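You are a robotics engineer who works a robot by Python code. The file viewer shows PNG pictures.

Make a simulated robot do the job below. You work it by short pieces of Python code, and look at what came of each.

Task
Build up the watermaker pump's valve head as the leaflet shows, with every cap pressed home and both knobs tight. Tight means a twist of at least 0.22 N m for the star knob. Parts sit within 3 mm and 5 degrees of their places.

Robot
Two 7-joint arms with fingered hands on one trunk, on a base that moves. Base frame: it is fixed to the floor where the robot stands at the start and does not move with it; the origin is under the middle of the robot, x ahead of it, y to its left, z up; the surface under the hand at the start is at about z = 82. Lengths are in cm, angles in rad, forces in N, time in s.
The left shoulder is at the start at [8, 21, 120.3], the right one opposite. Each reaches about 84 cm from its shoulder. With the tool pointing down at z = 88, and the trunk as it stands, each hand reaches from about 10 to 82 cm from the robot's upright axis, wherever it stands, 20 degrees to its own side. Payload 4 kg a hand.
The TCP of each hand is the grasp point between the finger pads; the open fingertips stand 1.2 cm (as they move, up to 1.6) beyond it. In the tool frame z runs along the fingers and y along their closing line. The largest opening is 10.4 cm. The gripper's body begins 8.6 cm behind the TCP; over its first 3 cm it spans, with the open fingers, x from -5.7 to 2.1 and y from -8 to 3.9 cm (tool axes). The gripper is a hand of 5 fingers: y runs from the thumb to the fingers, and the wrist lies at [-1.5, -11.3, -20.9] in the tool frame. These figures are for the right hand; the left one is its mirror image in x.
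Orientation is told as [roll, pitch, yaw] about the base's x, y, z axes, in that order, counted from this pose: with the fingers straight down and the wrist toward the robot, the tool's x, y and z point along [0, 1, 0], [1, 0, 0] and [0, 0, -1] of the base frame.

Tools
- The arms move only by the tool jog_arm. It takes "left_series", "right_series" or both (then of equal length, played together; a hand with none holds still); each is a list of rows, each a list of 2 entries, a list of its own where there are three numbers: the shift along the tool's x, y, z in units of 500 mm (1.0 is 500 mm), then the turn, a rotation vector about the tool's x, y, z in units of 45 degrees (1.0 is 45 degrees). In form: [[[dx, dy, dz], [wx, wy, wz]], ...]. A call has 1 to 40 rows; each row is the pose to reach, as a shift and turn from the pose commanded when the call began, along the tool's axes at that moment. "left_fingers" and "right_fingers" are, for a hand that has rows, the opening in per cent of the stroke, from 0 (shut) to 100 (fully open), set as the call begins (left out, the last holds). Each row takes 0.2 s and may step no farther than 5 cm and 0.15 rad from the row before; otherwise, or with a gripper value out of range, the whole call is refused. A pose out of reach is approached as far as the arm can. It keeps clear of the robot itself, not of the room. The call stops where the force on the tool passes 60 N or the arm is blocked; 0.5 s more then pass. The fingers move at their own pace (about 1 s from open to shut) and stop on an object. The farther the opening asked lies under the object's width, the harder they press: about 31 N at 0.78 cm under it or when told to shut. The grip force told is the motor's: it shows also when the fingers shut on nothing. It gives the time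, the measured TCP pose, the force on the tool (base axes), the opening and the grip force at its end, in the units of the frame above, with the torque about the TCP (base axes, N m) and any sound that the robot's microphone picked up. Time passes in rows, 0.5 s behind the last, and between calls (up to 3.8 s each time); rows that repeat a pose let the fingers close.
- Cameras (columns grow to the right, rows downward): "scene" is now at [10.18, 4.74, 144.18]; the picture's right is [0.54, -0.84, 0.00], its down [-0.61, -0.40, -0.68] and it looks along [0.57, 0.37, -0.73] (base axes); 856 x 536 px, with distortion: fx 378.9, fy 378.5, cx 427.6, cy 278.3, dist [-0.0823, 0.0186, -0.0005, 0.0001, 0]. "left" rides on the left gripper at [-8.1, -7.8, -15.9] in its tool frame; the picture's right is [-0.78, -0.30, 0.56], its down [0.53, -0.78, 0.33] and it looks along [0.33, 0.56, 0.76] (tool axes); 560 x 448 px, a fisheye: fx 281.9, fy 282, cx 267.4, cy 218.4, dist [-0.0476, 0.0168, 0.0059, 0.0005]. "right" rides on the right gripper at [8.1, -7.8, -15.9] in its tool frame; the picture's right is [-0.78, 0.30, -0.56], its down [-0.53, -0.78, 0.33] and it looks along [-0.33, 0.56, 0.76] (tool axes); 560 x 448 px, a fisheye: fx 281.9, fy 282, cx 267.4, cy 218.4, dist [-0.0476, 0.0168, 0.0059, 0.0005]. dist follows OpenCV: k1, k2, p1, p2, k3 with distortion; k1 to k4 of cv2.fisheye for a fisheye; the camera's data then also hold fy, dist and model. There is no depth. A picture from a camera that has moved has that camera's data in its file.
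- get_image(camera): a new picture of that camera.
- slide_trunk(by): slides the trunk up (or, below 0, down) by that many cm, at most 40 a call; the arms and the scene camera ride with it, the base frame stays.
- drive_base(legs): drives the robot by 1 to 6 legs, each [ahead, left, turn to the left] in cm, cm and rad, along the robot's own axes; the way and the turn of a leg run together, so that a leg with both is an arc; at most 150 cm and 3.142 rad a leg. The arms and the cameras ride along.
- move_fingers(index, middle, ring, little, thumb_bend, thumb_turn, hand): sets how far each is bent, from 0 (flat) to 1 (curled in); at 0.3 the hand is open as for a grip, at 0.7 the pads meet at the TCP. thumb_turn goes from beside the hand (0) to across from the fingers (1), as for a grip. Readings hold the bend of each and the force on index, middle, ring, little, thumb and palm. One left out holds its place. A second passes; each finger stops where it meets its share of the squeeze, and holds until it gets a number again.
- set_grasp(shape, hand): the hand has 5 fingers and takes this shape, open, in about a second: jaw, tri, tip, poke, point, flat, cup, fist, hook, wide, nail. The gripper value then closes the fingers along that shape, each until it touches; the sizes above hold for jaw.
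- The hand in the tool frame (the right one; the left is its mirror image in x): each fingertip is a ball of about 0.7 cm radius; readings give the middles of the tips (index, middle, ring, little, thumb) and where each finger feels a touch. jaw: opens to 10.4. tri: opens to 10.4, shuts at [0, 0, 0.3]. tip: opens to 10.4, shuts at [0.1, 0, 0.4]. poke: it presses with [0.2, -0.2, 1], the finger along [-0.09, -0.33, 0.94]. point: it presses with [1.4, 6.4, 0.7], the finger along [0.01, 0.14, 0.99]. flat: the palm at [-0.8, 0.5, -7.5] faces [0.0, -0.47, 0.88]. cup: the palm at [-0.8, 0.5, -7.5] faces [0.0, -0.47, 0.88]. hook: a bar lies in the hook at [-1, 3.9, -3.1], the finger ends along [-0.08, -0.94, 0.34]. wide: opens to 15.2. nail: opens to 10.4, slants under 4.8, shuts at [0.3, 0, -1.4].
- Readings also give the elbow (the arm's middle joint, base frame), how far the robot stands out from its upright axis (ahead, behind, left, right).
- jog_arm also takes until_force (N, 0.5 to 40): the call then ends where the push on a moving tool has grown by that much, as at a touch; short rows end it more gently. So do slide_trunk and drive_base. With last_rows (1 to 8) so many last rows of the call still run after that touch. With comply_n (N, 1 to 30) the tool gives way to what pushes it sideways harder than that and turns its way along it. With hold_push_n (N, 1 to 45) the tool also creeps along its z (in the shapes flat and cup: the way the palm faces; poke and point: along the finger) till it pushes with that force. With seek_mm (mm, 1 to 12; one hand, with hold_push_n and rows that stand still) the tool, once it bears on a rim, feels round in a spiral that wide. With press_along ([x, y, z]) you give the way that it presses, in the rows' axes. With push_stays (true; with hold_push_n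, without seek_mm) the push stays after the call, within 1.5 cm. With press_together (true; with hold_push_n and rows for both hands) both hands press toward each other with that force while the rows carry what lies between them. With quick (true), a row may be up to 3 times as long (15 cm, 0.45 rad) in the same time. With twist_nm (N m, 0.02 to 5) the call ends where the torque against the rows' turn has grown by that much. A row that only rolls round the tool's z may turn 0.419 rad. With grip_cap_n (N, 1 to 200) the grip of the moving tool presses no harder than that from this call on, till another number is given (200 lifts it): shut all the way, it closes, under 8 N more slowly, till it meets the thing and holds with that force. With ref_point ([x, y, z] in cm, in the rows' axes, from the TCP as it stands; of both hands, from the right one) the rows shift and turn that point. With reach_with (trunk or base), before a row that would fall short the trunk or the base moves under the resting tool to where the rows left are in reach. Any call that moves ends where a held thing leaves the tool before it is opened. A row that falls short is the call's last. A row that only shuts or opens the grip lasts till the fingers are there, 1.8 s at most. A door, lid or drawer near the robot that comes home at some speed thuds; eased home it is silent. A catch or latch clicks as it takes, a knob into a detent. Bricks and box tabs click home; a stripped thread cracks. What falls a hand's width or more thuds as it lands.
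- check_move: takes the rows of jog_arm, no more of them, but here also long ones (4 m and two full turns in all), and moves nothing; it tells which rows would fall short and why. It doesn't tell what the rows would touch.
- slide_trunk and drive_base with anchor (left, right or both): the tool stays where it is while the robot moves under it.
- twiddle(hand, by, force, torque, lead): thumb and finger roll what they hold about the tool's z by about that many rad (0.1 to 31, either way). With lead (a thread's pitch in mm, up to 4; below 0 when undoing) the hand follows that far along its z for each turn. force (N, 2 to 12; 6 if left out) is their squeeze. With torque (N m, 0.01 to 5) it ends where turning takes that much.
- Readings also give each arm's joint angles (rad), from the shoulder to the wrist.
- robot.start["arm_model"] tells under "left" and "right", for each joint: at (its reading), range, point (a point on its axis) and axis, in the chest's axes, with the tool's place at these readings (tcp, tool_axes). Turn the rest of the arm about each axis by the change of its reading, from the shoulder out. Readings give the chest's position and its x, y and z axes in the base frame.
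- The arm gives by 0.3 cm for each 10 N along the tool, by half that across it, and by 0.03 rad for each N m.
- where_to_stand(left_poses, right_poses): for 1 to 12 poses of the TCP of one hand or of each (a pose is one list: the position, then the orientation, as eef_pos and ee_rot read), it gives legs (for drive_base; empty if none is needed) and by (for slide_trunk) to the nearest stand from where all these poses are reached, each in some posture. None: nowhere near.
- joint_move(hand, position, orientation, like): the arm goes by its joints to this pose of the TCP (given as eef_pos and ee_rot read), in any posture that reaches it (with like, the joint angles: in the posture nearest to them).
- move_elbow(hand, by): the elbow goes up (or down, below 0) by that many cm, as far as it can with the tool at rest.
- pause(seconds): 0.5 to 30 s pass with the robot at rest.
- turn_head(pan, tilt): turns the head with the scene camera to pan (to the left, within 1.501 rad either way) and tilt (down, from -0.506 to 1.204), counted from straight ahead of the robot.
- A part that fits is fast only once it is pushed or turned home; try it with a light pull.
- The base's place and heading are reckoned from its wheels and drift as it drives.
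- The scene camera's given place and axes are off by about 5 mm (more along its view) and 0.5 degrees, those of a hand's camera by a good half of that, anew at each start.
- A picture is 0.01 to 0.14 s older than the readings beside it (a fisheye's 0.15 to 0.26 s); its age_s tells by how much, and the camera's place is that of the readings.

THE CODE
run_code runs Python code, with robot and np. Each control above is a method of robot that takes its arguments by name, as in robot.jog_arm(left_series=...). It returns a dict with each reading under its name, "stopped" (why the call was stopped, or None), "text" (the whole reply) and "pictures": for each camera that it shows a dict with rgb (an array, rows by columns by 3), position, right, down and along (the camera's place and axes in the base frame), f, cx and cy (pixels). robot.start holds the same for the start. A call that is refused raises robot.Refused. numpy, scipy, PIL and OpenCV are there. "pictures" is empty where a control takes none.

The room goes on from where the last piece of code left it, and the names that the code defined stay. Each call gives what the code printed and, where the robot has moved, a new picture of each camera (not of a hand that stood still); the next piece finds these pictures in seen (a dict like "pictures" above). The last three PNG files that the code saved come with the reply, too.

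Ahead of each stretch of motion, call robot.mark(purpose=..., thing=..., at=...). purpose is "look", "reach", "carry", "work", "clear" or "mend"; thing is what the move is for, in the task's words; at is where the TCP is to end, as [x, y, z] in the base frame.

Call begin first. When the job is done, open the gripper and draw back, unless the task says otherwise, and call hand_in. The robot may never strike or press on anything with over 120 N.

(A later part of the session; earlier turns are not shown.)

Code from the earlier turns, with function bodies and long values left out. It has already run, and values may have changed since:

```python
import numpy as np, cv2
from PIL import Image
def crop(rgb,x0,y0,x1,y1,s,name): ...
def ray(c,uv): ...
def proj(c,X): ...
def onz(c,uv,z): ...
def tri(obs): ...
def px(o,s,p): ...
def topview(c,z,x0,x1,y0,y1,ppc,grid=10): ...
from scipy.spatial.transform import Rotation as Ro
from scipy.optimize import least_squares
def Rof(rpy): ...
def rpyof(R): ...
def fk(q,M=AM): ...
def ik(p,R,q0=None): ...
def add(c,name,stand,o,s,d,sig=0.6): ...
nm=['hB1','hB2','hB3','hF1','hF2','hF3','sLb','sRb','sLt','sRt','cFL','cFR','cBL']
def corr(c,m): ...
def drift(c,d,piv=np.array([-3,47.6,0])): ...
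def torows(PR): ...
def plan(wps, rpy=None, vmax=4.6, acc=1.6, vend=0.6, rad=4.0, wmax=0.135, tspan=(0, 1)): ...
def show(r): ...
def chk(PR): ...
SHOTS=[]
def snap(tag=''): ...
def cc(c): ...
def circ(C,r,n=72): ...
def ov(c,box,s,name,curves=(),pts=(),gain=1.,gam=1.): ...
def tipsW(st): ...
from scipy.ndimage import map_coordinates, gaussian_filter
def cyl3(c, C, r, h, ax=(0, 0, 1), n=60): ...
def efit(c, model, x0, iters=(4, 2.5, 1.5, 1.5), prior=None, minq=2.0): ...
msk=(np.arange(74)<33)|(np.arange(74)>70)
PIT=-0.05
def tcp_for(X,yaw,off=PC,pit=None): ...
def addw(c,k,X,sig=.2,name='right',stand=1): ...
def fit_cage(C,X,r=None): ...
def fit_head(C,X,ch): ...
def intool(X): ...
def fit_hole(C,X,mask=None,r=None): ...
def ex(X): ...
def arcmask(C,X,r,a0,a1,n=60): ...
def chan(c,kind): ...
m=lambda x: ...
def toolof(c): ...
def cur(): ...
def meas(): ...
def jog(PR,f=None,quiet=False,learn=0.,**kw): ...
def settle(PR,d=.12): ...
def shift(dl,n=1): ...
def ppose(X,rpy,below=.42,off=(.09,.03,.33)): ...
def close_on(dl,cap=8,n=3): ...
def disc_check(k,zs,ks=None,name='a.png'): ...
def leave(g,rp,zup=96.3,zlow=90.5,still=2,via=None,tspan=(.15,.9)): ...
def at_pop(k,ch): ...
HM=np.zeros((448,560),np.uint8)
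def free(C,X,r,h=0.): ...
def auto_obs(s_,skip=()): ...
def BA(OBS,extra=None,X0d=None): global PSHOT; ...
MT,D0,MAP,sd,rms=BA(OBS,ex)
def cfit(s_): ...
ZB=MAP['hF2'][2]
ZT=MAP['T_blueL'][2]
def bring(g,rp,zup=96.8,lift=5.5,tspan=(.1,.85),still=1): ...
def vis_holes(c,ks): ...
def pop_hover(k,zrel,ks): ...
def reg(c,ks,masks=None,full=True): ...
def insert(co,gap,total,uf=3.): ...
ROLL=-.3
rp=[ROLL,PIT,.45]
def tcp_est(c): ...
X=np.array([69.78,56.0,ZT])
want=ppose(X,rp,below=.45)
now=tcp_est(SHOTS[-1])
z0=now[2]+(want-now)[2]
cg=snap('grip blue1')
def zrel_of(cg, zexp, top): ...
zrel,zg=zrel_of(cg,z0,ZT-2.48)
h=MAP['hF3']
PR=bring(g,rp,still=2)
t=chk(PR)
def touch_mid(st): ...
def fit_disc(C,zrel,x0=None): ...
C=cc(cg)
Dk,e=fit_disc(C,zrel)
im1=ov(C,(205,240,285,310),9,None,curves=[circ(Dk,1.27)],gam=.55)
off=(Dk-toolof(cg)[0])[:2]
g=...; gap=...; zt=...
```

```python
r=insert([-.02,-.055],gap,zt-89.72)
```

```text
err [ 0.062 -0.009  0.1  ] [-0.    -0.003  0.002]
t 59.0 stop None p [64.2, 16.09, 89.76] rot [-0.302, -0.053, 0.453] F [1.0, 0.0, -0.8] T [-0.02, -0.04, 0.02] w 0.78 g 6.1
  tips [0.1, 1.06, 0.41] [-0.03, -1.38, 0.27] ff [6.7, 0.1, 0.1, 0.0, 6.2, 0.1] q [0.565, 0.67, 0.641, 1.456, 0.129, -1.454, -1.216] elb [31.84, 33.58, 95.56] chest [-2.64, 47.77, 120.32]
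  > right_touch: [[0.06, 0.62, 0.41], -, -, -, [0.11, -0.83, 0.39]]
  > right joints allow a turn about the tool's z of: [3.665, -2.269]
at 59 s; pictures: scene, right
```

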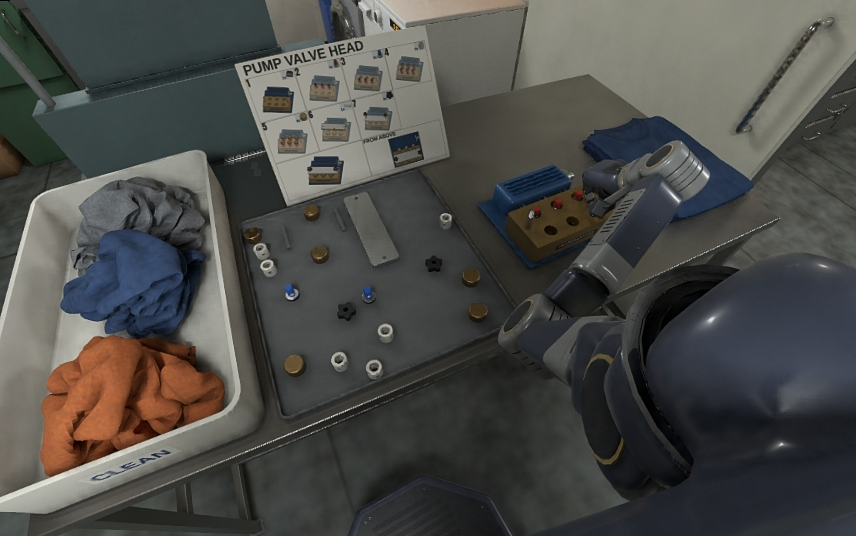

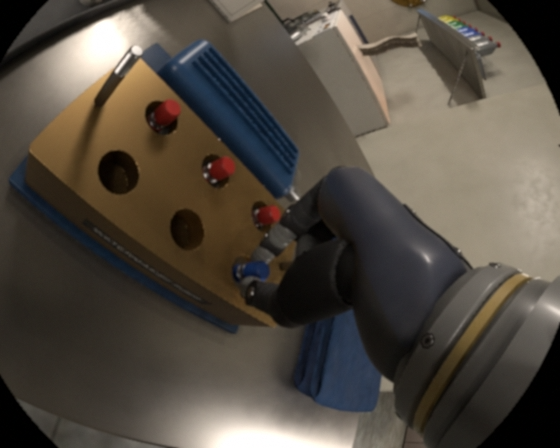

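```python
def fit_head(C,X,ch,r=None):
    m=lambda x:[(cyl3(C,[x[0],x[1],X[2]],r or x[2],1.),ch,msk)]
    x,*e=efit(C,m,[X[0],X[1]]+([] if r else [.68]));return np.array([x[0],x[1],X[2]]),x[2:],e
def reach_pop(k,ch,rp):
    g=ppose(MAP[k],rp)+[0,0,.08]
    robot.mark(purpose='reach',thing=ch+' poppet',at=list(g))
    PR=leave(g,rp);PR=PR+[PR[-1]]*2;t=chk(PR)
    assert 'every row is in reach' in t
    jog(PR,f=30,learn=.15)
    c=snap('at '+k);C=cc(c);now=tcp_est(c);C['position']=C['position']+now-toolof(c)[0]
    X,a,e=fit_head(C,MAP[k],ch,.67);print(X,e,MAP[k])
    ov(C,(200,215,310,325),6,'a.png',curves=[circ(X,.67)],gam=.7)
    d=ppose(X,rp,below=.45,off=(.07,-.03,.33))-now;print('move',d);return d,now[2]+d[2]
rp=[0,PIT,.5]
d,z0=reach_pop('T_blueMid','blue',rp)
```

```text
every row is in reach
right fingertips at the last pose, as now bent (base frame): [[46.9, 61.3, 85.0], [46.0, 59.8, 91.2], [46.6, 58.2, 91.9], [47.1, 57.1, 92.4], [44.9, 60.1, 85.0]]
err [-0.093 -0.037  0.131] [-0.001  0.002 -0.002]
t 64.5 stop None p [46.0, 60.75, 85.46] rot [0.0, -0.048, 0.498] F [0.7, -0.1, 0.5] T [-0.02, -0.02, -0.02] w 3.15 g 0.1
  tips [0.02, 2.28, 0.44] [-0.03, -2.39, 0.31] ff [0.0, 0.0, 0.0, 0.0, 0.1, 0.0] q [-0.504, 0.187, 0.3, 1.861, -0.192, -1.356, 0.182] elb [15.91, 36.75, 90.54] chest [-2.62, 47.91, 120.32]
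  > left_mean force: [0.09, -0.01, -0.24]
  > right_mean force: [0.17, -0.21, 0.09]
  > right joints allow a turn about the tool's z of: [3.142, -3.84]
[46.099 60.83  85.341] [0.26, 36] [46.091 60.888 85.341]
move [ 0.158  0.001 -0.243]
at 65 s; pictures: scene, right, a.png
```

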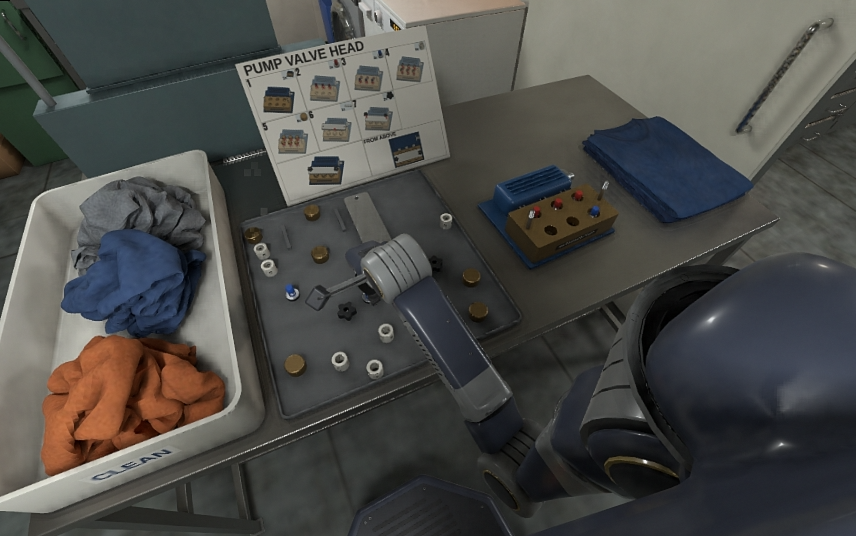

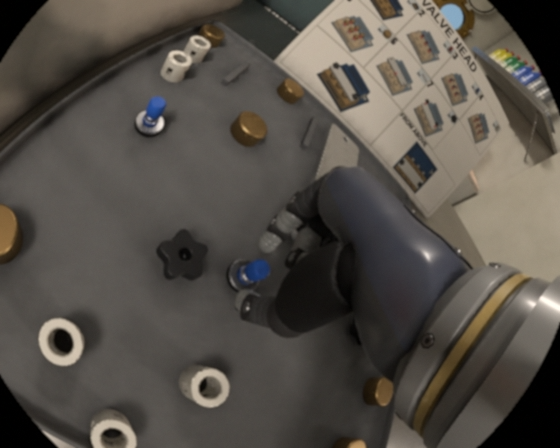

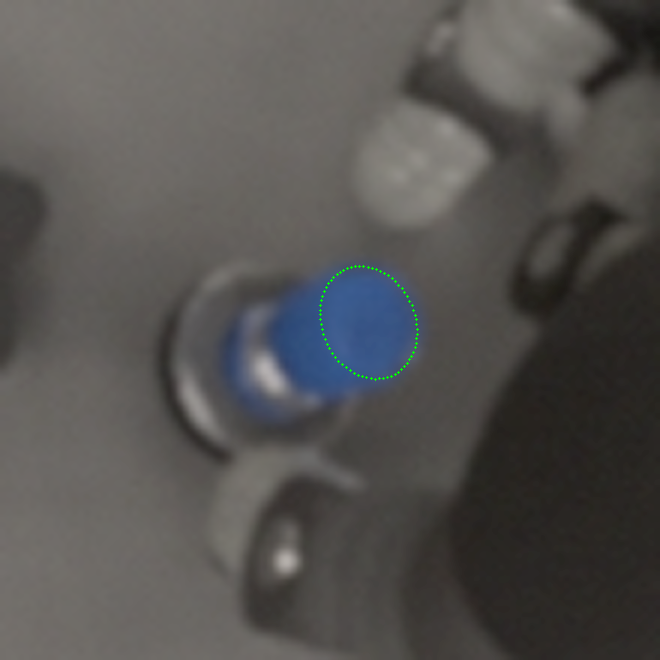

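```python
FILL={k:'pop' for k in('hB1','hB2','hB3','hF3')}
def rim_mask(C,k):
    X=MAP[k];uv=proj(C,circ(X,1.333,60));ii=np.clip(np.round(uv).astype(int),0,[559,447])
    mk=cv2.dilate(HM,np.ones((5,5),np.uint8))[ii[:,1],ii[:,0]]==0
    polys=[proj(C,cyl3(C,[*MAP[s][:2],92.65],.5,4.6)) for s in('sLt','sRt')]
    if FILL.get(k)=='pop': polys.append(proj(C,cyl3(C,X+[0,0,1.2],.72,2.)))
    for P in polys:
        P=cv2.convexHull(P.astype(np.float32));mk&=np.array([cv2.pointPolygonTest(P,(float(a),float(b)),True)<-3 for a,b in uv])
    return mk
def reg(c,ks,extra=()):
    C=cc(c);uv=[];X=[];sg=[]
    for k in ks:
        mk=rim_mask(C,k)
        if mk.sum()<26: continue
        H,a,e=fit_hole(C,MAP[k],mk,None if mk.all() else 1.333)
        if e[1]<20 or not e[0]<.25: continue
        uv.append(proj(C,H));X.append(MAP[k]);sg.append(.1 if mk.all() else .22)
    for u_,X_,s_ in extra: uv.append(u_);X.append(X_);sg.append(s_)
    uv=np.array(uv);X=np.array(X);sg=np.array(sg)[:,None]
    def cam(x):
        D=dict(C);D['position']=C['position']+x[:3];Rr_=Ro.from_rotvec(x[3:]).as_matrix()
        for k in('right','down','along'):D[k]=Rr_@C[k]
        return D
    pm=np.array(c['st']['right_eef_pos'])-toolof(c)[0]
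    f=lambda x:np.r_[((proj(cam(x),X)-uv)/sg).ravel(),(x[:3]-pm/2)/.06,x[3:]/.0015]
    s=least_squares(f,np.zeros(6),loss='soft_l1');return cam(s.x),s.x[:3],(len(X),(s.x[3:]*1000).round(1),round(float(np.sqrt(np.mean(s.fun[:2*len(X)]**2))),2))
def pop_hover(k,zrel):
    c=snap('hover '+k);C,x,e=reg(c,[j for j in nm[:6] if j!=k]);print(x,e,'tcp',toolof(c)[0]+x)
    Dk,e=fit_disc(C,zrel);co=(MAP[k]-Dk)[:2];print('disc',Dk,e,'corr',co,'gap',Dk[2]-ZB-.42)
    H,a,e=fit_hole(C,MAP[k],arcmask(C,MAP[k],1.33,130,260),1.333);print('own',H-MAP[k],e)
    ov(C,(205,240,285,310),9,'a.png',curves=[circ(Dk,1.27),circ(MAP[k],1.335)],gam=.55);return co,Dk[2]-ZB-.42,(toolof(c)[0]+x)[2]
def take_pop(d,z0,k,rp,ch):
    r=close_on(d,cap=6);cg=snap('grip');zrel,zg=zrel_of(cg,z0,ZT-2.48)
    Dk,e=fit_disc(cc(cg),zrel);off=(Dk-toolof(cg)[0])[:2];print(off,e)
    assert np.linalg.norm(off)<.4 and r['right_grasp_force']>1.5
    g=np.r_[MAP[k][:2]-off,zg+5.62+.5]
    robot.mark(purpose='carry',thing=ch+' poppet',at=[g[0],g[1],89.65])
    PR=bring(g,rp,still=2);assert 'every row is in reach' in robot.check_move(right_series=torows(PR))['text']
    jog(PR,learn=.15);return zrel
zrel=take_pop(d,z0,'hF2',[0,PIT,.3],'blue')
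co,gap,zt=pop_hover('hF2',zrel)
```

```text
err [ 0.046 -0.08   0.028] [-0.001  0.001 -0.002]
t 65.6 stop None p [46.25, 60.69, 85.18] rot [0.0, -0.048, 0.498] F [0.3, -0.6, 0.7] T [0.01, 0.01, -0.04] w 0.73 g 2.8
  tips [0.07, 1.27, 0.49] [-0.07, -1.38, 0.36] ff [1.3, 0.0, 0.0, 0.1, 1.8, 0.1] q [-0.501, 0.188, 0.3, 1.85, -0.19, -1.346, 0.178] elb [15.91, 36.75, 90.54] chest [-2.64, 47.9, 120.32]
  > left_mean force: [-0.34, 0.01, -0.2]
  > right_mean force: [0.0, -0.17, 0.08]
  > right_touch: [[-0.05, 0.56, 0.36], -, -, -, [0.06, -0.75, 0.35]]
  > right joints allow a turn about the tool's z of: [3.142, -3.665]
tcp z [85.18 85.18 85.22]
[-0.087  0.107] [0.1, 20]
err [-0.063 -0.162 -0.195] [-0.003 -0.002 -0.   ]
t 69.4 stop None p [61.53, 20.69, 91.12] rot [-0.003, -0.051, 0.3] F [-0.7, 0.6, -1.2] T [0.02, 0.03, 0.0] w 0.98 g 6.1
  tips [0.07, 1.08, 0.39] [-0.05, -1.3, 0.33] ff [5.7, 0.0, 0.1, 0.0, 5.7, 0.0] q [0.511, 0.696, 0.689, 1.52, 0.131, -1.655, -0.916] elb [32.26, 34.87, 96.34] chest [-2.75, 47.75, 120.2]
  > left_mean force: [0.03, 0.42, -0.17]
  > right_mean force: [0.0, -0.07, -0.44]
  > right_touch: [[-0.02, 0.59, 0.45], -, -, -, [0.05, -0.6, 0.29]]
  > right joints allow a turn about the tool's z of: [3.491, -2.094]
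[-0.028 -0.007  0.141] (2, array([ 0.8, -1.2,  0.2]), 0.61) tcp [61.632 20.851 91.234]
disc [61.727 20.985 88.851] [0.1, 23] corr [-0.221 -0.026] gap 0.3776991545175878
own [-0.014 -0.006  0.   ] [0.09, 20]
at 69 s; pictures: scene, right, a.png
```

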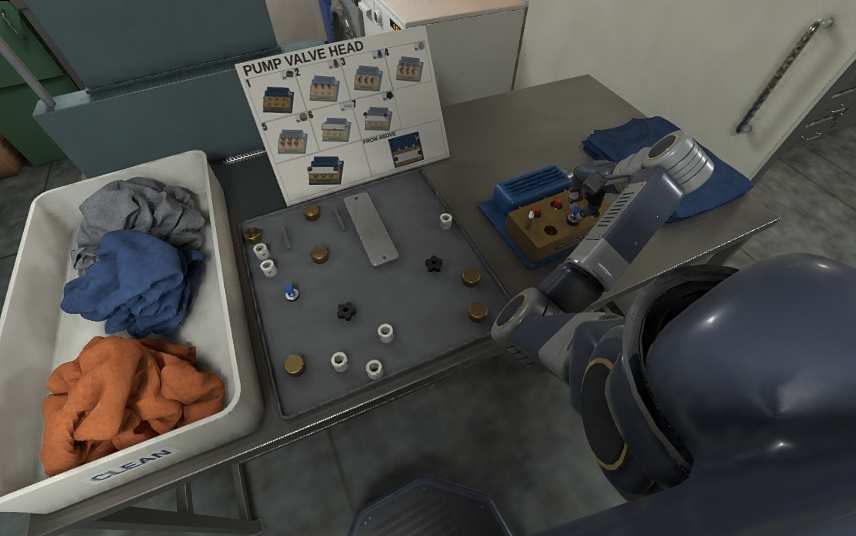

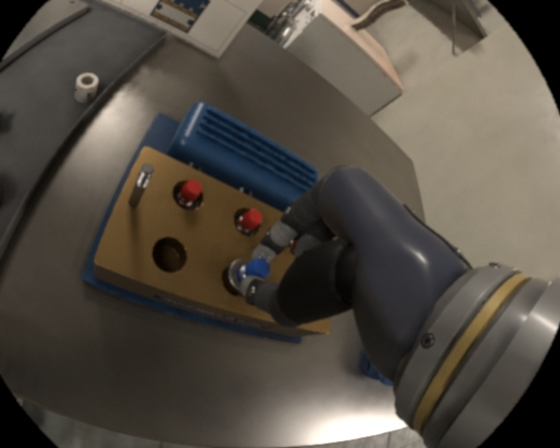

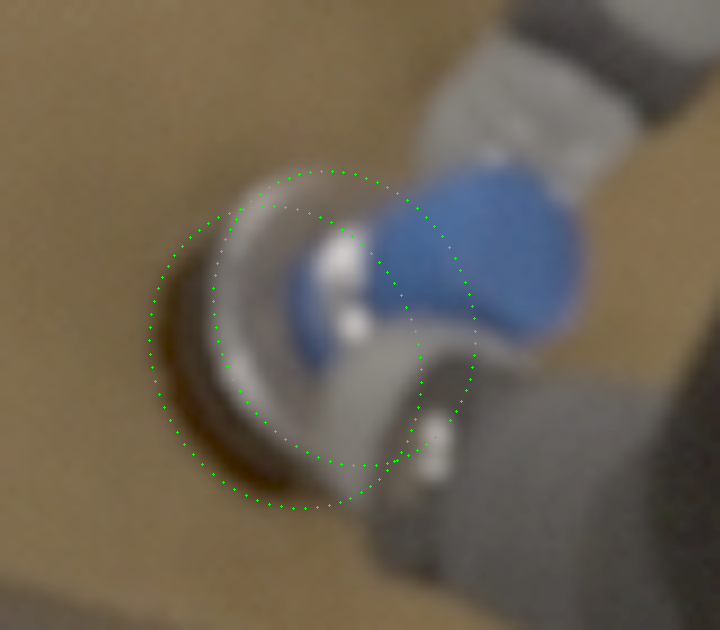

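```python
r=insert([-.21,-.04],gap-.04,zt-.03-89.66)
```

```text
err [0.169 0.169 0.036] [-0.003  0.001  0.002]
t 71.4 stop None p [61.52, 20.9, 89.71] rot [-0.003, -0.048, 0.302] F [1.2, 0.2, -0.4] T [-0.01, -0.05, 0.0] w 0.88 g 6.4
  tips [0.07, 1.08, 0.39] [0.06, -1.34, 0.33] ff [5.9, 0.0, 0.0, 0.1, 5.7, 0.1] q [0.504, 0.663, 0.698, 1.513, 0.148, -1.62, -0.927] elb [31.71, 34.6, 95.7] chest [-2.75, 47.75, 120.2]
  > right_touch: [[0.09, 0.66, 0.37], -, -, -, [0.11, -0.68, 0.34]]
  > right joints allow a turn about the tool's z of: [3.491, -2.269]
at 71 s; pictures: scene, right
```

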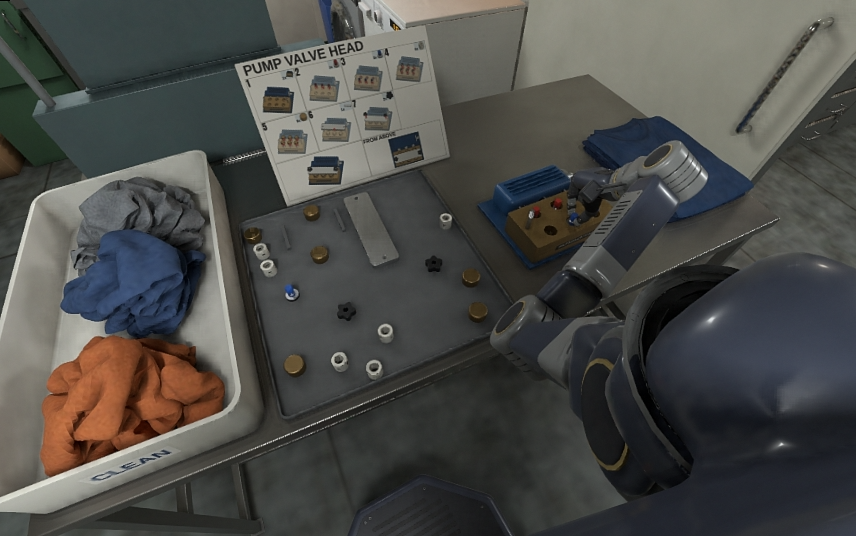

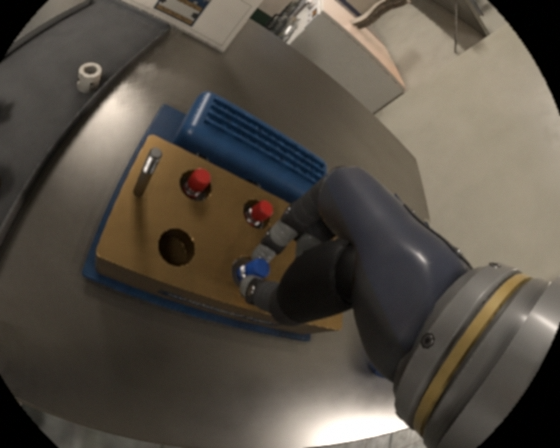

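```python
FILL['hF2']='pop'
rp=[0,PIT,.62]
d,z0=reach_pop('T_blueL','blue',rp)
```

```text
every row is in reach
right fingertips at the last pose, as now bent (base frame): [[47.2, 76.3, 85.1], [46.4, 74.6, 91.3], [47.1, 73.0, 91.9], [47.7, 72.0, 92.4], [45.2, 74.9, 85.0]]
err [-0.028  0.161  0.04 ] [0.    0.001 0.003]
t 77.8 stop None p [46.2, 75.66, 85.37] rot [0.001, -0.049, 0.623] F [0.2, 0.2, -0.2] T [-0.03, 0.01, -0.02] w 3.11 g 0.0
  tips [-0.02, 2.25, 0.4] [0.0, -2.45, 0.32] ff [0.0, 0.0, 0.0, 0.0, 0.0, 0.0] q [-0.625, 0.527, 0.232, 1.419, -0.305, -1.255, 0.269] elb [19.6, 45.89, 93.61] chest [-2.86, 47.9, 120.31]
  > left_mean force: [0.13, 0.03, 0.05]
  > right_mean force: [-0.14, 0.28, 0.13]
  > right joints allow a turn about the tool's z of: [1.92, -2.269]
[46.176 75.651 85.342] [0.19, 36] [46.213 75.599 85.342]
move [-0.033 -0.065 -0.21 ]
at 78 s; pictures: scene, right, a.png
```

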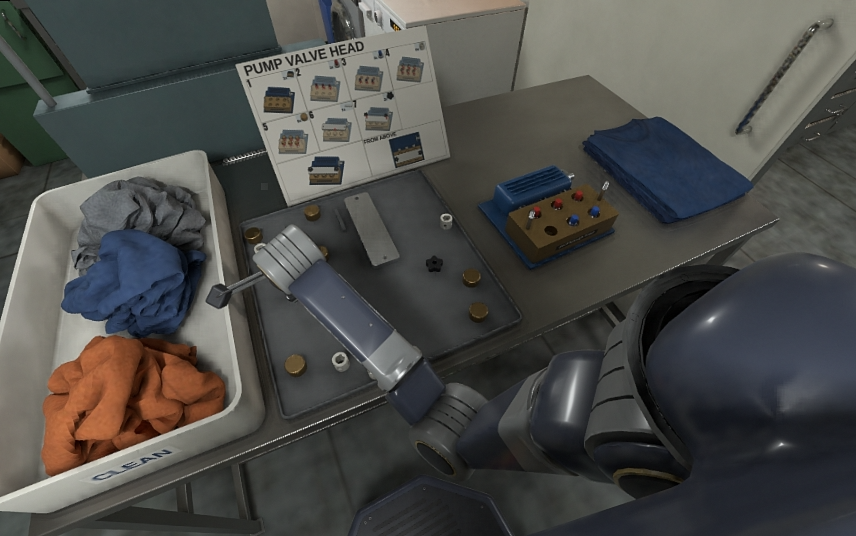

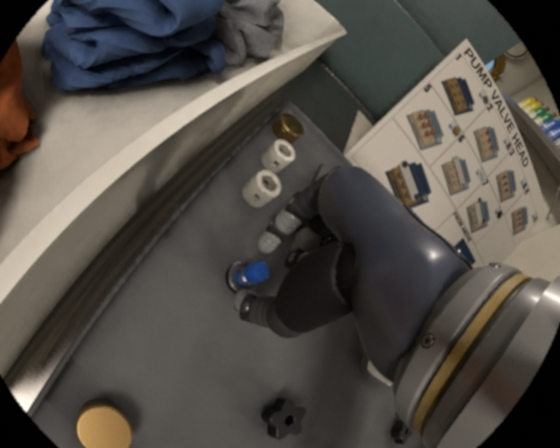

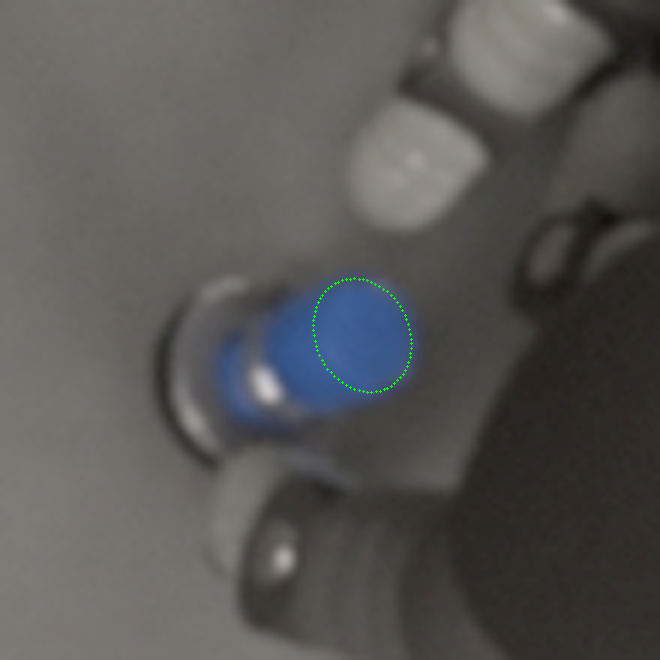

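```python
zrel=take_pop(d,z0,'hF1',[0,PIT,.3],'blue')
co,gap,zt=pop_hover('hF1',zrel)
```

```text
err [0.089 0.046 0.08 ] [ 0.003 -0.001  0.001]
t 79.6 stop None p [46.27, 75.56, 85.22] rot [0.002, -0.053, 0.621] F [0.1, -0.2, 0.3] T [0.03, 0.03, 0.01] w 0.66 g 6.1
  tips [0.2, 1.09, 0.36] [-0.03, -1.31, 0.25] ff [6.5, 0.0, 0.0, 0.1, 6.6, 0.0] q [-0.625, 0.52, 0.234, 1.421, -0.304, -1.25, 0.269] elb [19.5, 45.63, 93.53] chest [-2.89, 47.9, 120.31]
  > left_mean force: [0.14, 0.1, 0.08]
  > right_mean force: [-0.05, 0.42, 0.33]
  > right_touch: [[0.15, 0.65, 0.41], -, -, -, [-0.08, -0.69, 0.22]]
  > right joints allow a turn about the tool's z of: [1.92, -2.269]
tcp z [85.26 85.22 85.22]
[-0.073  0.033] [0.09, 20]
err [ 0.1   -0.099 -0.066] [-0.005  0.     0.002]
t 83.8 stop None p [59.06, 25.78, 91.29] rot [-0.005, -0.048, 0.302] F [0.1, -0.4, -0.9] T [0.0, 0.01, -0.01] w 0.65 g 5.9
  tips [0.13, 1.04, 0.42] [0.1, -1.36, 0.26] ff [6.4, 0.0, 0.0, 0.0, 6.4, 0.0] q [0.356, 0.579, 0.705, 1.705, 0.141, -1.676, -0.805] elb [29.14, 36.96, 94.26] chest [-2.68, 47.85, 120.38]
  > left_mean force: [-0.47, -0.13, -0.13]
  > right_mean force: [-0.48, -0.12, -0.29]
  > right_touch: [[0.16, 0.62, 0.4], -, -, -, [0.0, -0.81, 0.3]]
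  > right joints allow a turn about the tool's z of: [3.84, -2.967]
Traceback (most recent call last):
  File "code49", line 29, in pop_hover
    c=snap('hover '+k);C,x,e=reg(c,[j for j in nm[:6] if j!=k]);print(x,e,'tcp',toolof(c)[0]+x)
                             ~~~^^^^^^^^^^^^^^^^^^^^^^^^^^^^^^^
  File "code49", line 27, in reg
    s=least_squares(f,np.zeros(6),loss='soft_l1');return cam(s.x),s.x[:3],(len(X),(s.x[3:]*1000).round(1),round(float(np.sqrt(np.mean(s.fun[:2*len(X)]**2))),2))
  File "code49", line 26, in <lambda>
    f=lambda x:np.r_[((proj(cam(x),X)-uv)/sg).ravel(),(x[:3]-pm/2)/.06,x[3:]/.0015]
                       ~~~~^^^^^^^^^^
  File "code2", line 28, in proj
    return uv if np.ndim(X)>1 else uv[0]
                                   ~~^^^
IndexError: index 0 is out of bounds for axis 0 with size 0
at 84 s; pictures: scene, right
```

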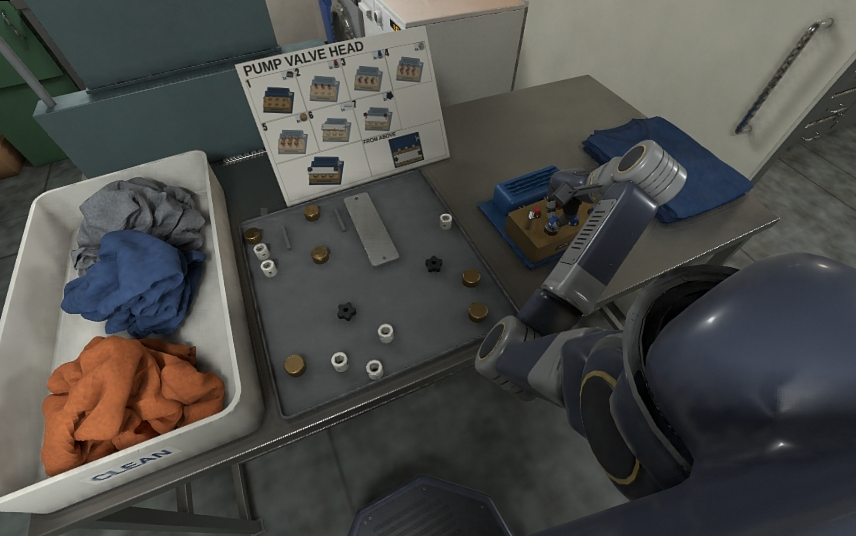

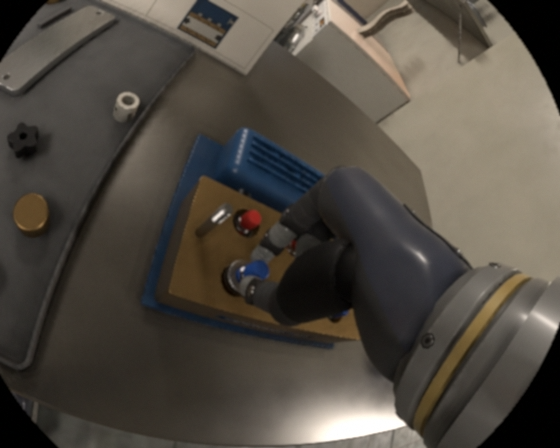

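```python
OB=(MAP['hB2']+MAP['hF2'])/2;EV=MAP['hB1']-MAP['hB3'];EV[2]=0;EV/=np.linalg.norm(EV);EU=np.array([EV[1],-EV[0],0]);YB=np.arctan2(EU[1],EU[0]);print(OB,YB)
def bw(u,v,z): return np.array([OB[0],OB[1],0])+np.multiply.outer(u,EU)+np.multiply.outer(v,EV)+np.multiply.outer(z*np.ones_like(u),[0,0,1.])
HMd=cv2.dilate(HM,np.ones((7,7),np.uint8))
def box_edges(C,B):
    # silhouette edges of the brass block: list of (3D points, outward 3D direction)
    u0,u1,v0,v1,z0,z1=B;cp=C['position']-OB;cu,cv=cp@EU,cp@EV;E=[]
    vs=np.linspace(v0+.7,v1-.7,40);us=np.linspace(u0+.7,u1-.7,22)
    E.append((bw(np.full(40,u0),vs,z0 if cu<u0 else z1),-EU));E.append((bw(np.full(40,u1),vs,z0 if cu>u1 else z1),EU))
    E.append((bw(us,np.full(22,v0),z0 if cv<v0 else z1),-EV));E.append((bw(us,np.full(22,v1),z0 if cv>v1 else z1),EV))
    return E,(cu<u0,cu>u1,cv<v0,cv>v1),(min(abs(cu-u0),99),99,99,abs(cv-v1))
def edge_obs(C,B,w=2.5,occl=()):
    a=255*(C['rgb']/255.)**2.2*4;ch=gaussian_filter(a[...,0]-a[...,2],.5);out=[]
    E,side,_=box_edges(C,B)
    polys=[cv2.convexHull(proj(C,P).astype(np.float32)) for P in [cyl3(C,[*MAP[s][:2],92.65],.5,4.6) for s in('sLt','sRt')]+[cyl3(C,MAP[k]+[0,0,1.9],1.7,1.9) for k in nm[:6]]+list(occl)]
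    for X,o in E:
        uv=proj(C,X);t=np.gradient(uv,axis=0);n=np.stack([t[:,1],-t[:,0]],1);n/=np.linalg.norm(n,axis=1,keepdims=True)
        n*=np.sign(np.sum(n*(proj(C,X+.1*o)-uv),1))[:,None]
        ii=np.clip(np.round(uv).astype(int),0,[559,447]);ok=HMd[ii[:,1],ii[:,0]]==0
        for P in polys: ok&=np.array([cv2.pointPolygonTest(P,(float(x),float(y)),True)<-3 for x,y in uv])
        s=np.arange(-w-.5,w+.51,.1);Q=uv[:,None]+n[:,None]*s[None,:,None]
        v=map_coordinates(ch,[Q[...,1],Q[...,0]],order=3,mode='nearest');g=-(v[:,10:]-v[:,:-10]);s2=s[5:-5];j=g.argmax(1)
        ok&=(j>0)&(j<len(s2)-1)&(g.max(1)>4)
        out.append((uv+n*s2[j][:,None],n,ok))
    return out
def edge_res(C,B,ob): return np.concatenate([(np.sum((proj(C,X)-p)*n,1))[ok] for (X,_),(p,n,ok) in zip(box_edges(C,B)[0],ob)])
FILL0=dict(FILL);REF=[]
for i,ks in((3,nm[3:6]),(5,nm[3:6]),(7,nm[3:6]),(10,nm[3:6]),(14,nm[3:6]),(19,nm[3:6])):
    FILL={};REF.append(reg(SHOTS[i],ks)[0])
s_=[s for s in SHOTS if s['tag']=='hover hF3'][0];REF.append(reg(s_,nm[3:5])[0]);FILL=FILL0
print([( (MAP[k]-OB)@EU,(MAP[k]-OB)@EV) for k in('cFL','cFR','cBL')])
BOX=np.array([-5.1,5.1,-10.55,10.55,82.9,88.1])
for w in (4,3,2):
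    obs=[edge_obs(C,BOX,w) for C in REF]
    s=least_squares(lambda B:np.r_[np.concatenate([edge_res(C,B,o) for C,o in zip(REF,obs)]),(B[4]-82.9)/.5,(B[5]-88.1)/.3],BOX,loss='cauchy',f_scale=.3);BOX=s.x;print(BOX,np.median(abs(s.fun)))
for C,o in zip(REF,obs):print([(int(ok.sum()),round(float(np.median(np.sum((proj(C,X)-p)*n,1)[ok])),2) if ok.any() else None) for (X,_),(p,n,ok) in zip(box_edges(C,BOX)[0],o)])
C=cc(SHOTS[-1]);ov(C,(130,160,380,360),5,'a.png',curves=[X for X,_ in box_edges(C,BOX)[0]],gam=.7)
C=REF[4];ov(C,(50,170,350,400),4,'b.png',curves=[X for X,_ in box_edges(C,BOX)[0]],gam=.7);
```

```text
[63.812 22.178 88.053] 0.4865411371282293
[(np.float64(-5.170459296422554), np.float64(10.47197603944103)), (np.float64(-4.995127429312796), np.float64(-10.645186618450998)), (np.float64(5.029976389775301), np.float64(10.583779901845134))]
[ -5.18    5.153 -10.586  10.565  83.066  88.089] 0.14283679611578343
[ -5.18    5.151 -10.587  10.564  83.056  88.09 ] 0.11909952387041475
[ -5.18    5.151 -10.587  10.564  83.052  88.091] 0.10541019040894083
[(40, 0.05), (9, 0.1), (9, 0.11), (22, 0.0)]
[(40, -0.1), (8, 0.11), (5, 0.31), (22, -0.15)]
[(40, -0.0), (7, 0.21), (2, 0.31), (22, -0.19)]
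[(40, -0.0), (14, 0.01), (10, -0.29), (22, -0.0)]
[(40, -0.0), (13, 0.11), (10, 0.01), (22, 0.1)]
[(40, 1.0), (18, -0.19), (8, -0.15), (15, 0.2)]
[(40, 0.16), (13, -0.19), (0, None), (15, -0.1)]
at 84 s; pictures: a.png, b.png
```

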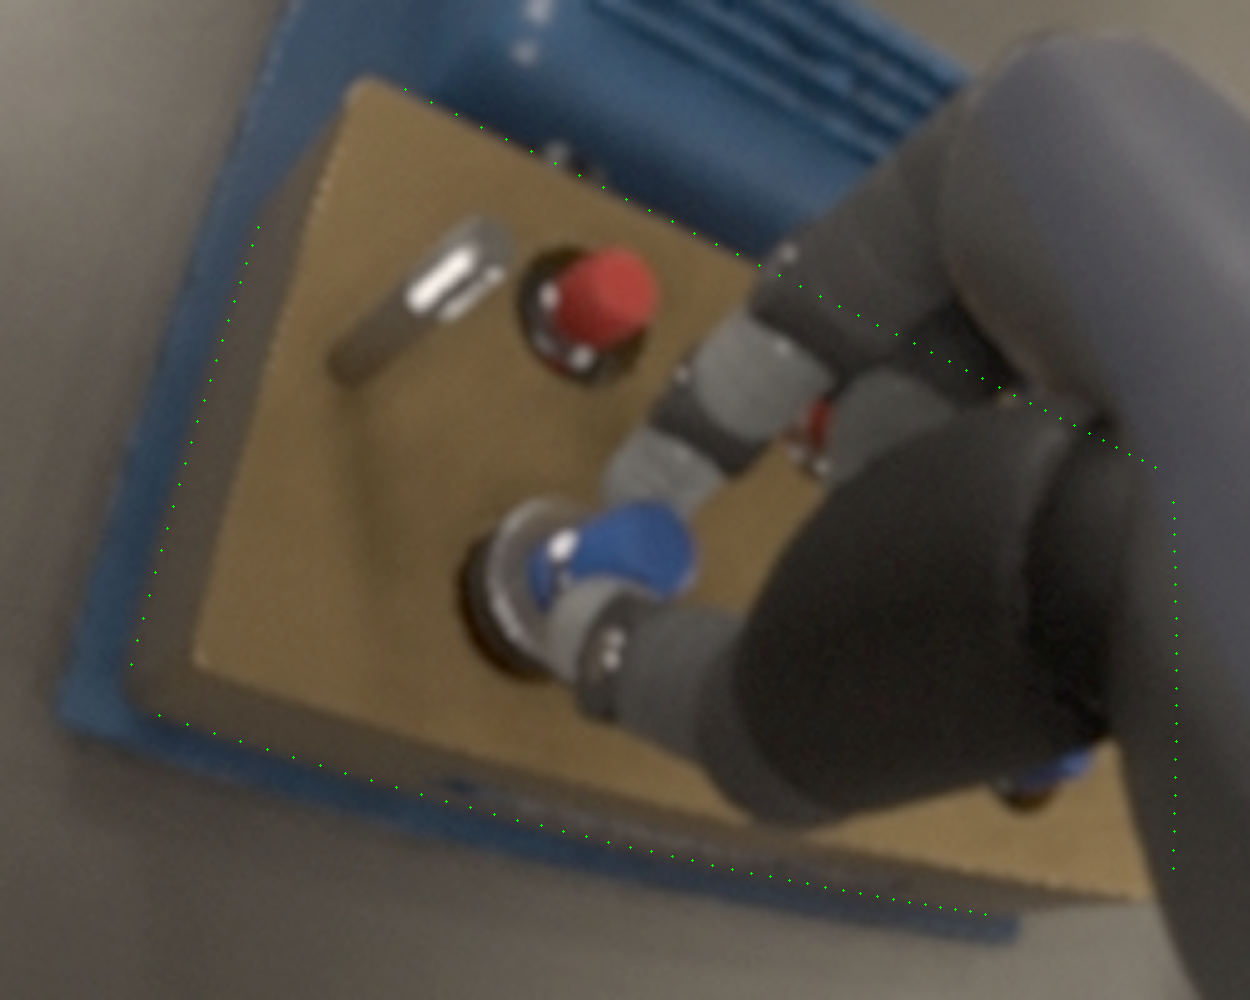

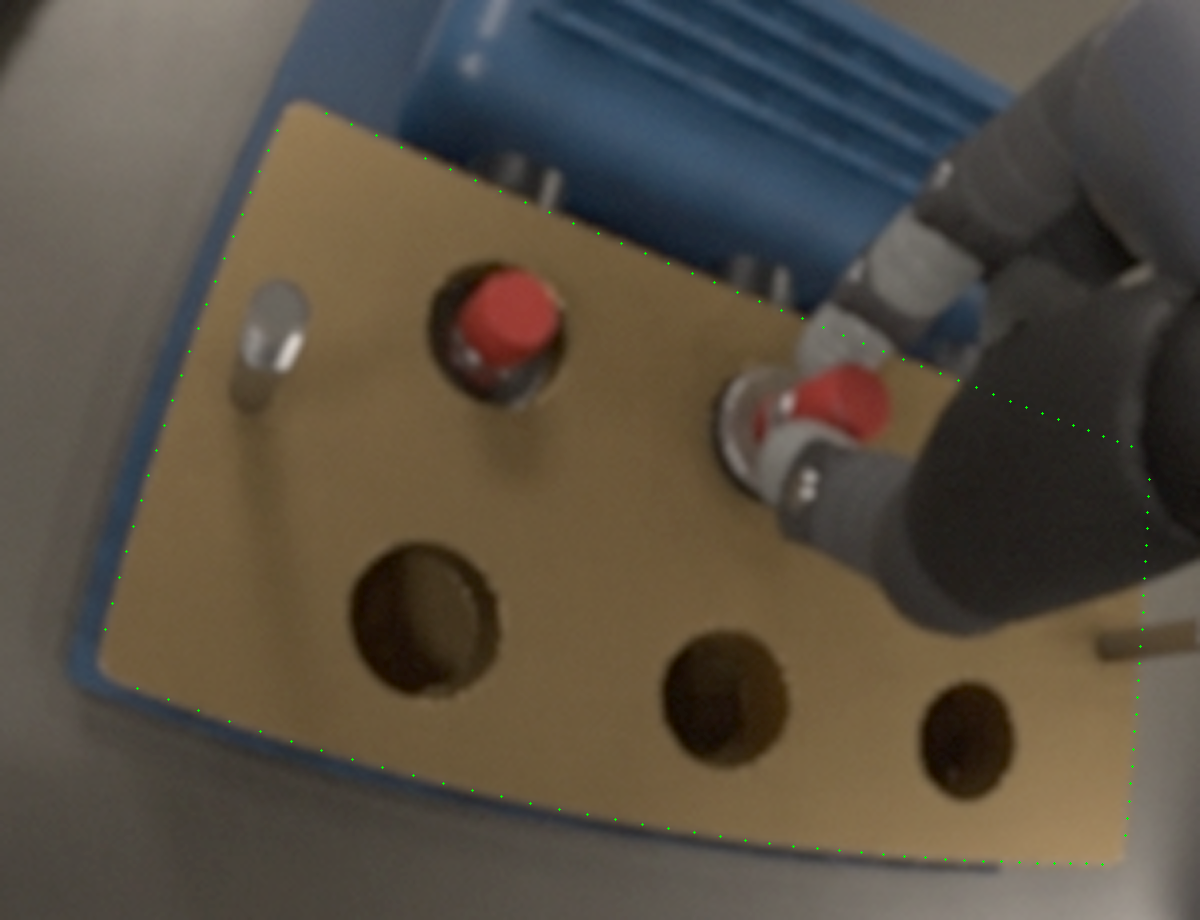

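```python
def box_edges(C,B):
    u0,u1,v0,v1,z0,z1=B;vs=np.linspace(v0+.7,v1-.7,40);us=np.linspace(u0+.7,u1-.7,22)
    return [(bw(np.full(40,u0),vs,z1),-EU),(bw(np.full(40,u1),vs,z1),EU),(bw(us,np.full(22,v0),z1),-EV),(bw(us,np.full(22,v1),z1),EV)],0,0
for w in (3,2):
    obs=[edge_obs(C,BOX,w) for C in REF]
    s=least_squares(lambda B:np.r_[np.concatenate([edge_res(C,B,o) for C,o in zip(REF,obs)]),(B[4]-83)/.5,(B[5]-88.1)/.3],BOX,loss='cauchy',f_scale=.3);BOX=s.x;print(BOX,np.median(abs(s.fun)))
for C,o in zip(REF,obs):print([(int(ok.sum()),round(float(np.median(np.sum((proj(C,X)-p)*n,1)[ok])),2) if ok.any() else None) for (X,_),(p,n,ok) in zip(box_edges(C,BOX)[0],o)])
def regb(c,extra=(),occl=(),zexp=None):
    C=cc(c);pm=np.array(c['st']['right_eef_pos'])-toolof(c)[0]
    def cam(x):
        D=dict(C);D['position']=C['position']+x[:3];Rr_=Ro.from_rotvec(x[3:]).as_matrix()
        for k in('right','down','along'):D[k]=Rr_@C[k]
        return D
    x=np.r_[pm/2,0,0,0]
    for w in (3.5,2):
        ob=edge_obs(cam(x),BOX,w,occl)
        def f(x):
            D=cam(x);r=[edge_res(D,BOX,ob)/.5,(x[:3]-pm/2)/.06,x[3:]/.0015]
            r+=[(proj(D,X_)-u_)/s_ for u_,X_,s_ in extra]
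            return np.concatenate(r)
        s=least_squares(f,x,loss='soft_l1',x_scale=[1,1,1,.03,.03,.03]);x=s.x
    return cam(x),x[:3],([int(o[2].sum()) for o in ob],(x[3:]*1000).round(1),round(float(np.median(abs(edge_res(cam(x),BOX,ob)))),2))
for i in (3,5,7,10,14,19):
    FILL={};a=reg(SHOTS[i],nm[3:6])[1];b=regb(SHOTS[i]);print(i,a,b[1]-a,b[2])
FILL=FILL0
def pop_hover(k,zrel,c=None):
    c=c or snap('hover '+k);C,x,e=regb(c);print(x,e,'tcp',toolof(c)[0]+x)
    Dk,e=fit_disc(C,zrel);co=(MAP[k]-Dk)[:2];print('disc',Dk,e,'corr',co,'gap',Dk[2]-ZB-.42)
    H,a,e=fit_hole(C,MAP[k],arcmask(C,MAP[k],1.33,130,260),1.333);print('own',H-MAP[k],e)
    ov(C,(205,240,285,310),9,'a.png',curves=[circ(Dk,1.27),circ(MAP[k],1.335)],gam=.55);return co,Dk[2]-ZB-.42,(toolof(c)[0]+x)[2]
co,gap,zt=pop_hover('hF1',zrel,SHOTS[-1])
```

```text
[ -5.19    5.2   -10.68   10.578  83.     87.998] 0.1541622705066044
[ -5.189   5.2   -10.681  10.579  83.     87.999] 0.18362155388972004
[(40, 0.09), (9, 0.2), (9, 0.01), (22, 0.01)]
[(40, -0.01), (8, 0.1), (5, 0.11), (22, -0.14)]
[(40, 0.08), (7, 0.1), (2, 0.06), (22, -0.24)]
[(40, -0.01), (14, 0.05), (10, -0.28), (22, 0.11)]
[(40, -0.01), (13, 0.2), (10, -0.08), (22, 0.21)]
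[(39, -0.62), (18, -0.2), (9, 0.12), (15, -0.18)]
[(33, -0.02), (13, -0.59), (0, None), (15, -0.18)]
3 [0.01  0.034 0.002] [-0.013 -0.015  0.025] ([40, 9, 9, 22], array([ 0.8,  0.2, -0.2]), 0.1)
5 [-0.012 -0.019 -0.046] [-0.001 -0.01   0.013] ([40, 8, 6, 22], array([ 0.1, -0.2,  0.8]), 0.11)
7 [-0.03   0.001  0.053] [-0.003 -0.021  0.019] ([40, 7, 2, 22], array([0.7, 0.1, 0.9]), 0.11)
10 [-0.015 -0.043  0.04 ] [ 0.     0.008 -0.007] ([40, 14, 10, 22], array([ 0.2, -0.5, -0.7]), 0.09)
14 [-0.003 -0.009 -0.051] [-0.003  0.008  0.019] ([40, 13, 10, 22], array([0.4, 0.6, 0.4]), 0.1)
19 [ 0.123 -0.059  0.059] [ 0.045  0.064 -0.036] ([39, 18, 9, 15], array([-2. ,  0.4, -0. ]), 0.3)
[ 0.036 -0.07   0.099] ([21, 7, 0, 22], array([-0. , -1.2, -0.4]), 0.11) tcp [59.058 25.835 91.38 ]
disc [59.052 25.939 88.97 ] [0.1, 23] corr [-0.165 -0.028] gap 0.49698411047323704
own [-0.014 -0.01   0.   ] [0.09, 20]
at 84 s; pictures: a.png
```

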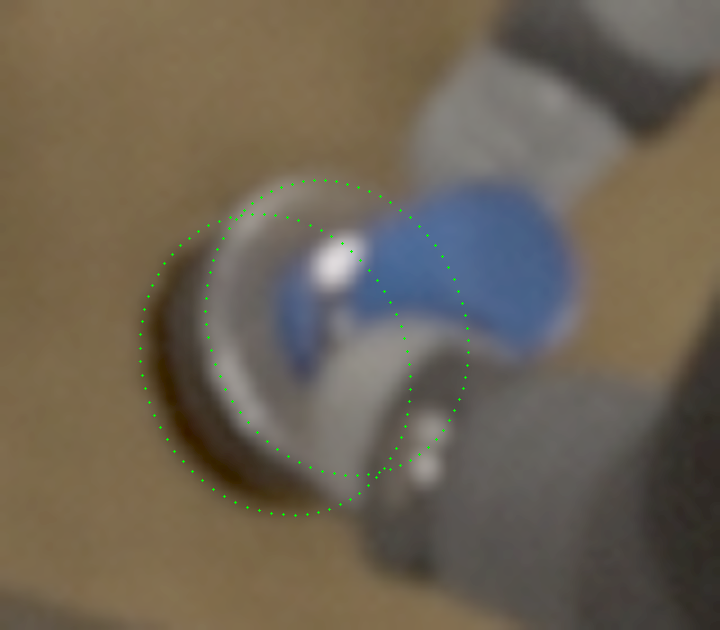

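```python
r=insert([-.175,-.035],gap,zt-89.68)
```

```text
err [ 0.005  0.086 -0.033] [-0.005 -0.001 -0.001]
t 86.3 stop None p [58.84, 25.88, 89.59] rot [-0.006, -0.049, 0.3] F [-0.7, 0.2, -0.9] T [-0.03, -0.02, 0.01] w 0.64 g 5.9
  tips [0.1, 1.08, 0.41] [0.04, -1.26, 0.29] ff [6.8, 0.0, 0.0, 0.0, 6.6, 0.0] q [0.344, 0.534, 0.716, 1.695, 0.164, -1.627, -0.81] elb [28.02, 36.7, 93.8] chest [-2.68, 47.85, 120.38]
  > right_touch: [[0.07, 0.59, 0.39], -, -, -, [-0.1, -0.7, 0.29]]
  > right joints allow a turn about the tool's z of: [3.665, -0.873]
at 86 s; pictures: scene, right
```

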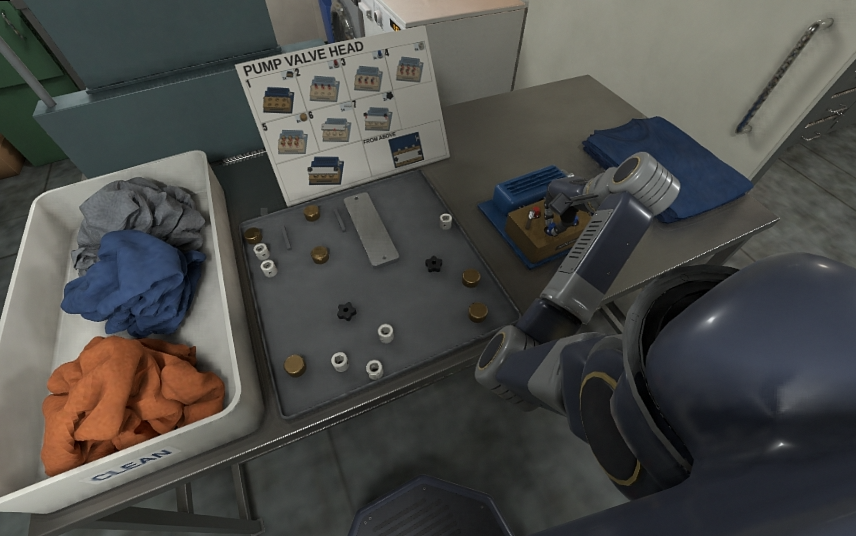

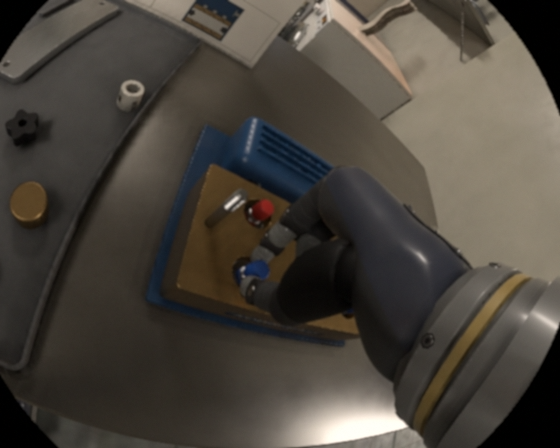

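```python
for i,s_ in enumerate(SHOTS):print(i,s_['tag'],end='; ')
print()
ims=[]
for i,k in((5,'cageR'),(20,'cageR'),(16,'cageMid'),(16,'cageA'),(26,'cage2'),(23,'cageMid')):
    C=cc(SHOTS[i]);X,a,e=fit_cage(C,MAP[k])
    m=lambda x:[(cyl3(C,X,a[0],x[0]),'lum',~msk)]
    x,*e2=efit(C,m,[2.15],iters=(3,2,1.5));print(i,k,X-MAP[k],a,x,e2)
    u=proj(C,X-[0,0,1]);ims.append(cv2.resize(ov(C,(u[0]-32,u[1]-32,u[0]+32,u[1]+32),6,None,curves=[m(x)[0][0]],gam=.7),(384,384)))
Image.fromarray(np.vstack([np.hstack(ims[:3]),np.hstack(ims[3:])])).save('a.png')
ims=[]
for i,k in((1,'capMid'),(1,'capFL'),(20,'capFar'),(8,'capMid'),(16,'capL'),(23,'capMid')):
    C=cc(SHOTS[i]);X=MAP[k]
    u=proj(C,X-[0,0,.8]);u=np.maximum(u,32);ims.append(cv2.resize(ov(C,(u[0]-32,u[1]-32,u[0]+32,u[1]+32),6,None,curves=[cyl3(C,X,1.6,1.5)],gam=.7),(384,384)))
Image.fromarray(np.vstack([np.hstack(ims[:3]),np.hstack(ims[3:])])).save('b.png')
for i in (19,22,25,len(SHOTS)-1):
    C=regb(SHOTS[i])[0]
    for k in nm[:3]:
        if free(C,MAP[k]+[0,0,1.2],.75,1): print(i,k,[(z,(fit_head(C,MAP[k]+[0,0,z],'red',.68)[0]-MAP[k])[:2].round(2)) for z in(1.1,1.3)])
```

```text
0 hover red1; 1 at red1; 2 grip red1; 3 hover hB1; 4 rim hB1; 5 rim hB1 rest; 6 in hB1; 7 rel hB1; 8 at red2; 9 grip red2; 10 hover hB2; 11 in hB2; 12 in hB2 b; 13 chk hB2; 14 chk hB2; 15 chk hB2; 16 at T_redNear; 17 grip red3; 18 hover hB3; 19 hover hB3; 20 at T_blueFar; 21 grip blue1; 22 hover hF3; 23 at T_blueMid; 24 grip; 25 hover hF2; 26 at T_blueL; 27 grip; 28 hover hF1; 
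5 cageR [0.046 0.053 0.   ] [1.266 0.797] [2.291] [0.19, 30]
20 cageR [ 0.102 -0.11   0.   ] [1.245 0.805] [2.32] [0.3, 29]
16 cageMid [-0.072  0.039  0.   ] [1.256 0.778] [2.285] [0.1, 33]
16 cageA [-0.072  0.029  0.   ] [1.257 0.786] [2.296] [0.14, 29]
26 cage2 [0.22  0.085 0.   ] [1.248 0.776] [2.317] [0.14, 38]
23 cageMid [ 0.039 -0.11   0.   ] [1.281 0.789] [2.295] [0.1, 31]
19 hB1 [(1.1, array([-0.  ,  0.01])), (1.3, array([-0.08, -0.08]))]
19 hB2 [(1.1, array([-0.01,  0.01])), (1.3, array([-0.11, -0.02]))]
22 hB1 [(1.1, array([0.14, 0.07])), (1.3, array([-0.04, -0.  ]))]
22 hB2 [(1.1, array([ 0.08, -0.02])), (1.3, array([-0.13, -0.03]))]
25 hB1 [(1.1, array([ 0.05, -0.  ])), (1.3, array([-0.1 , -0.03]))]
at 86 s; pictures: a.png, b.png
```

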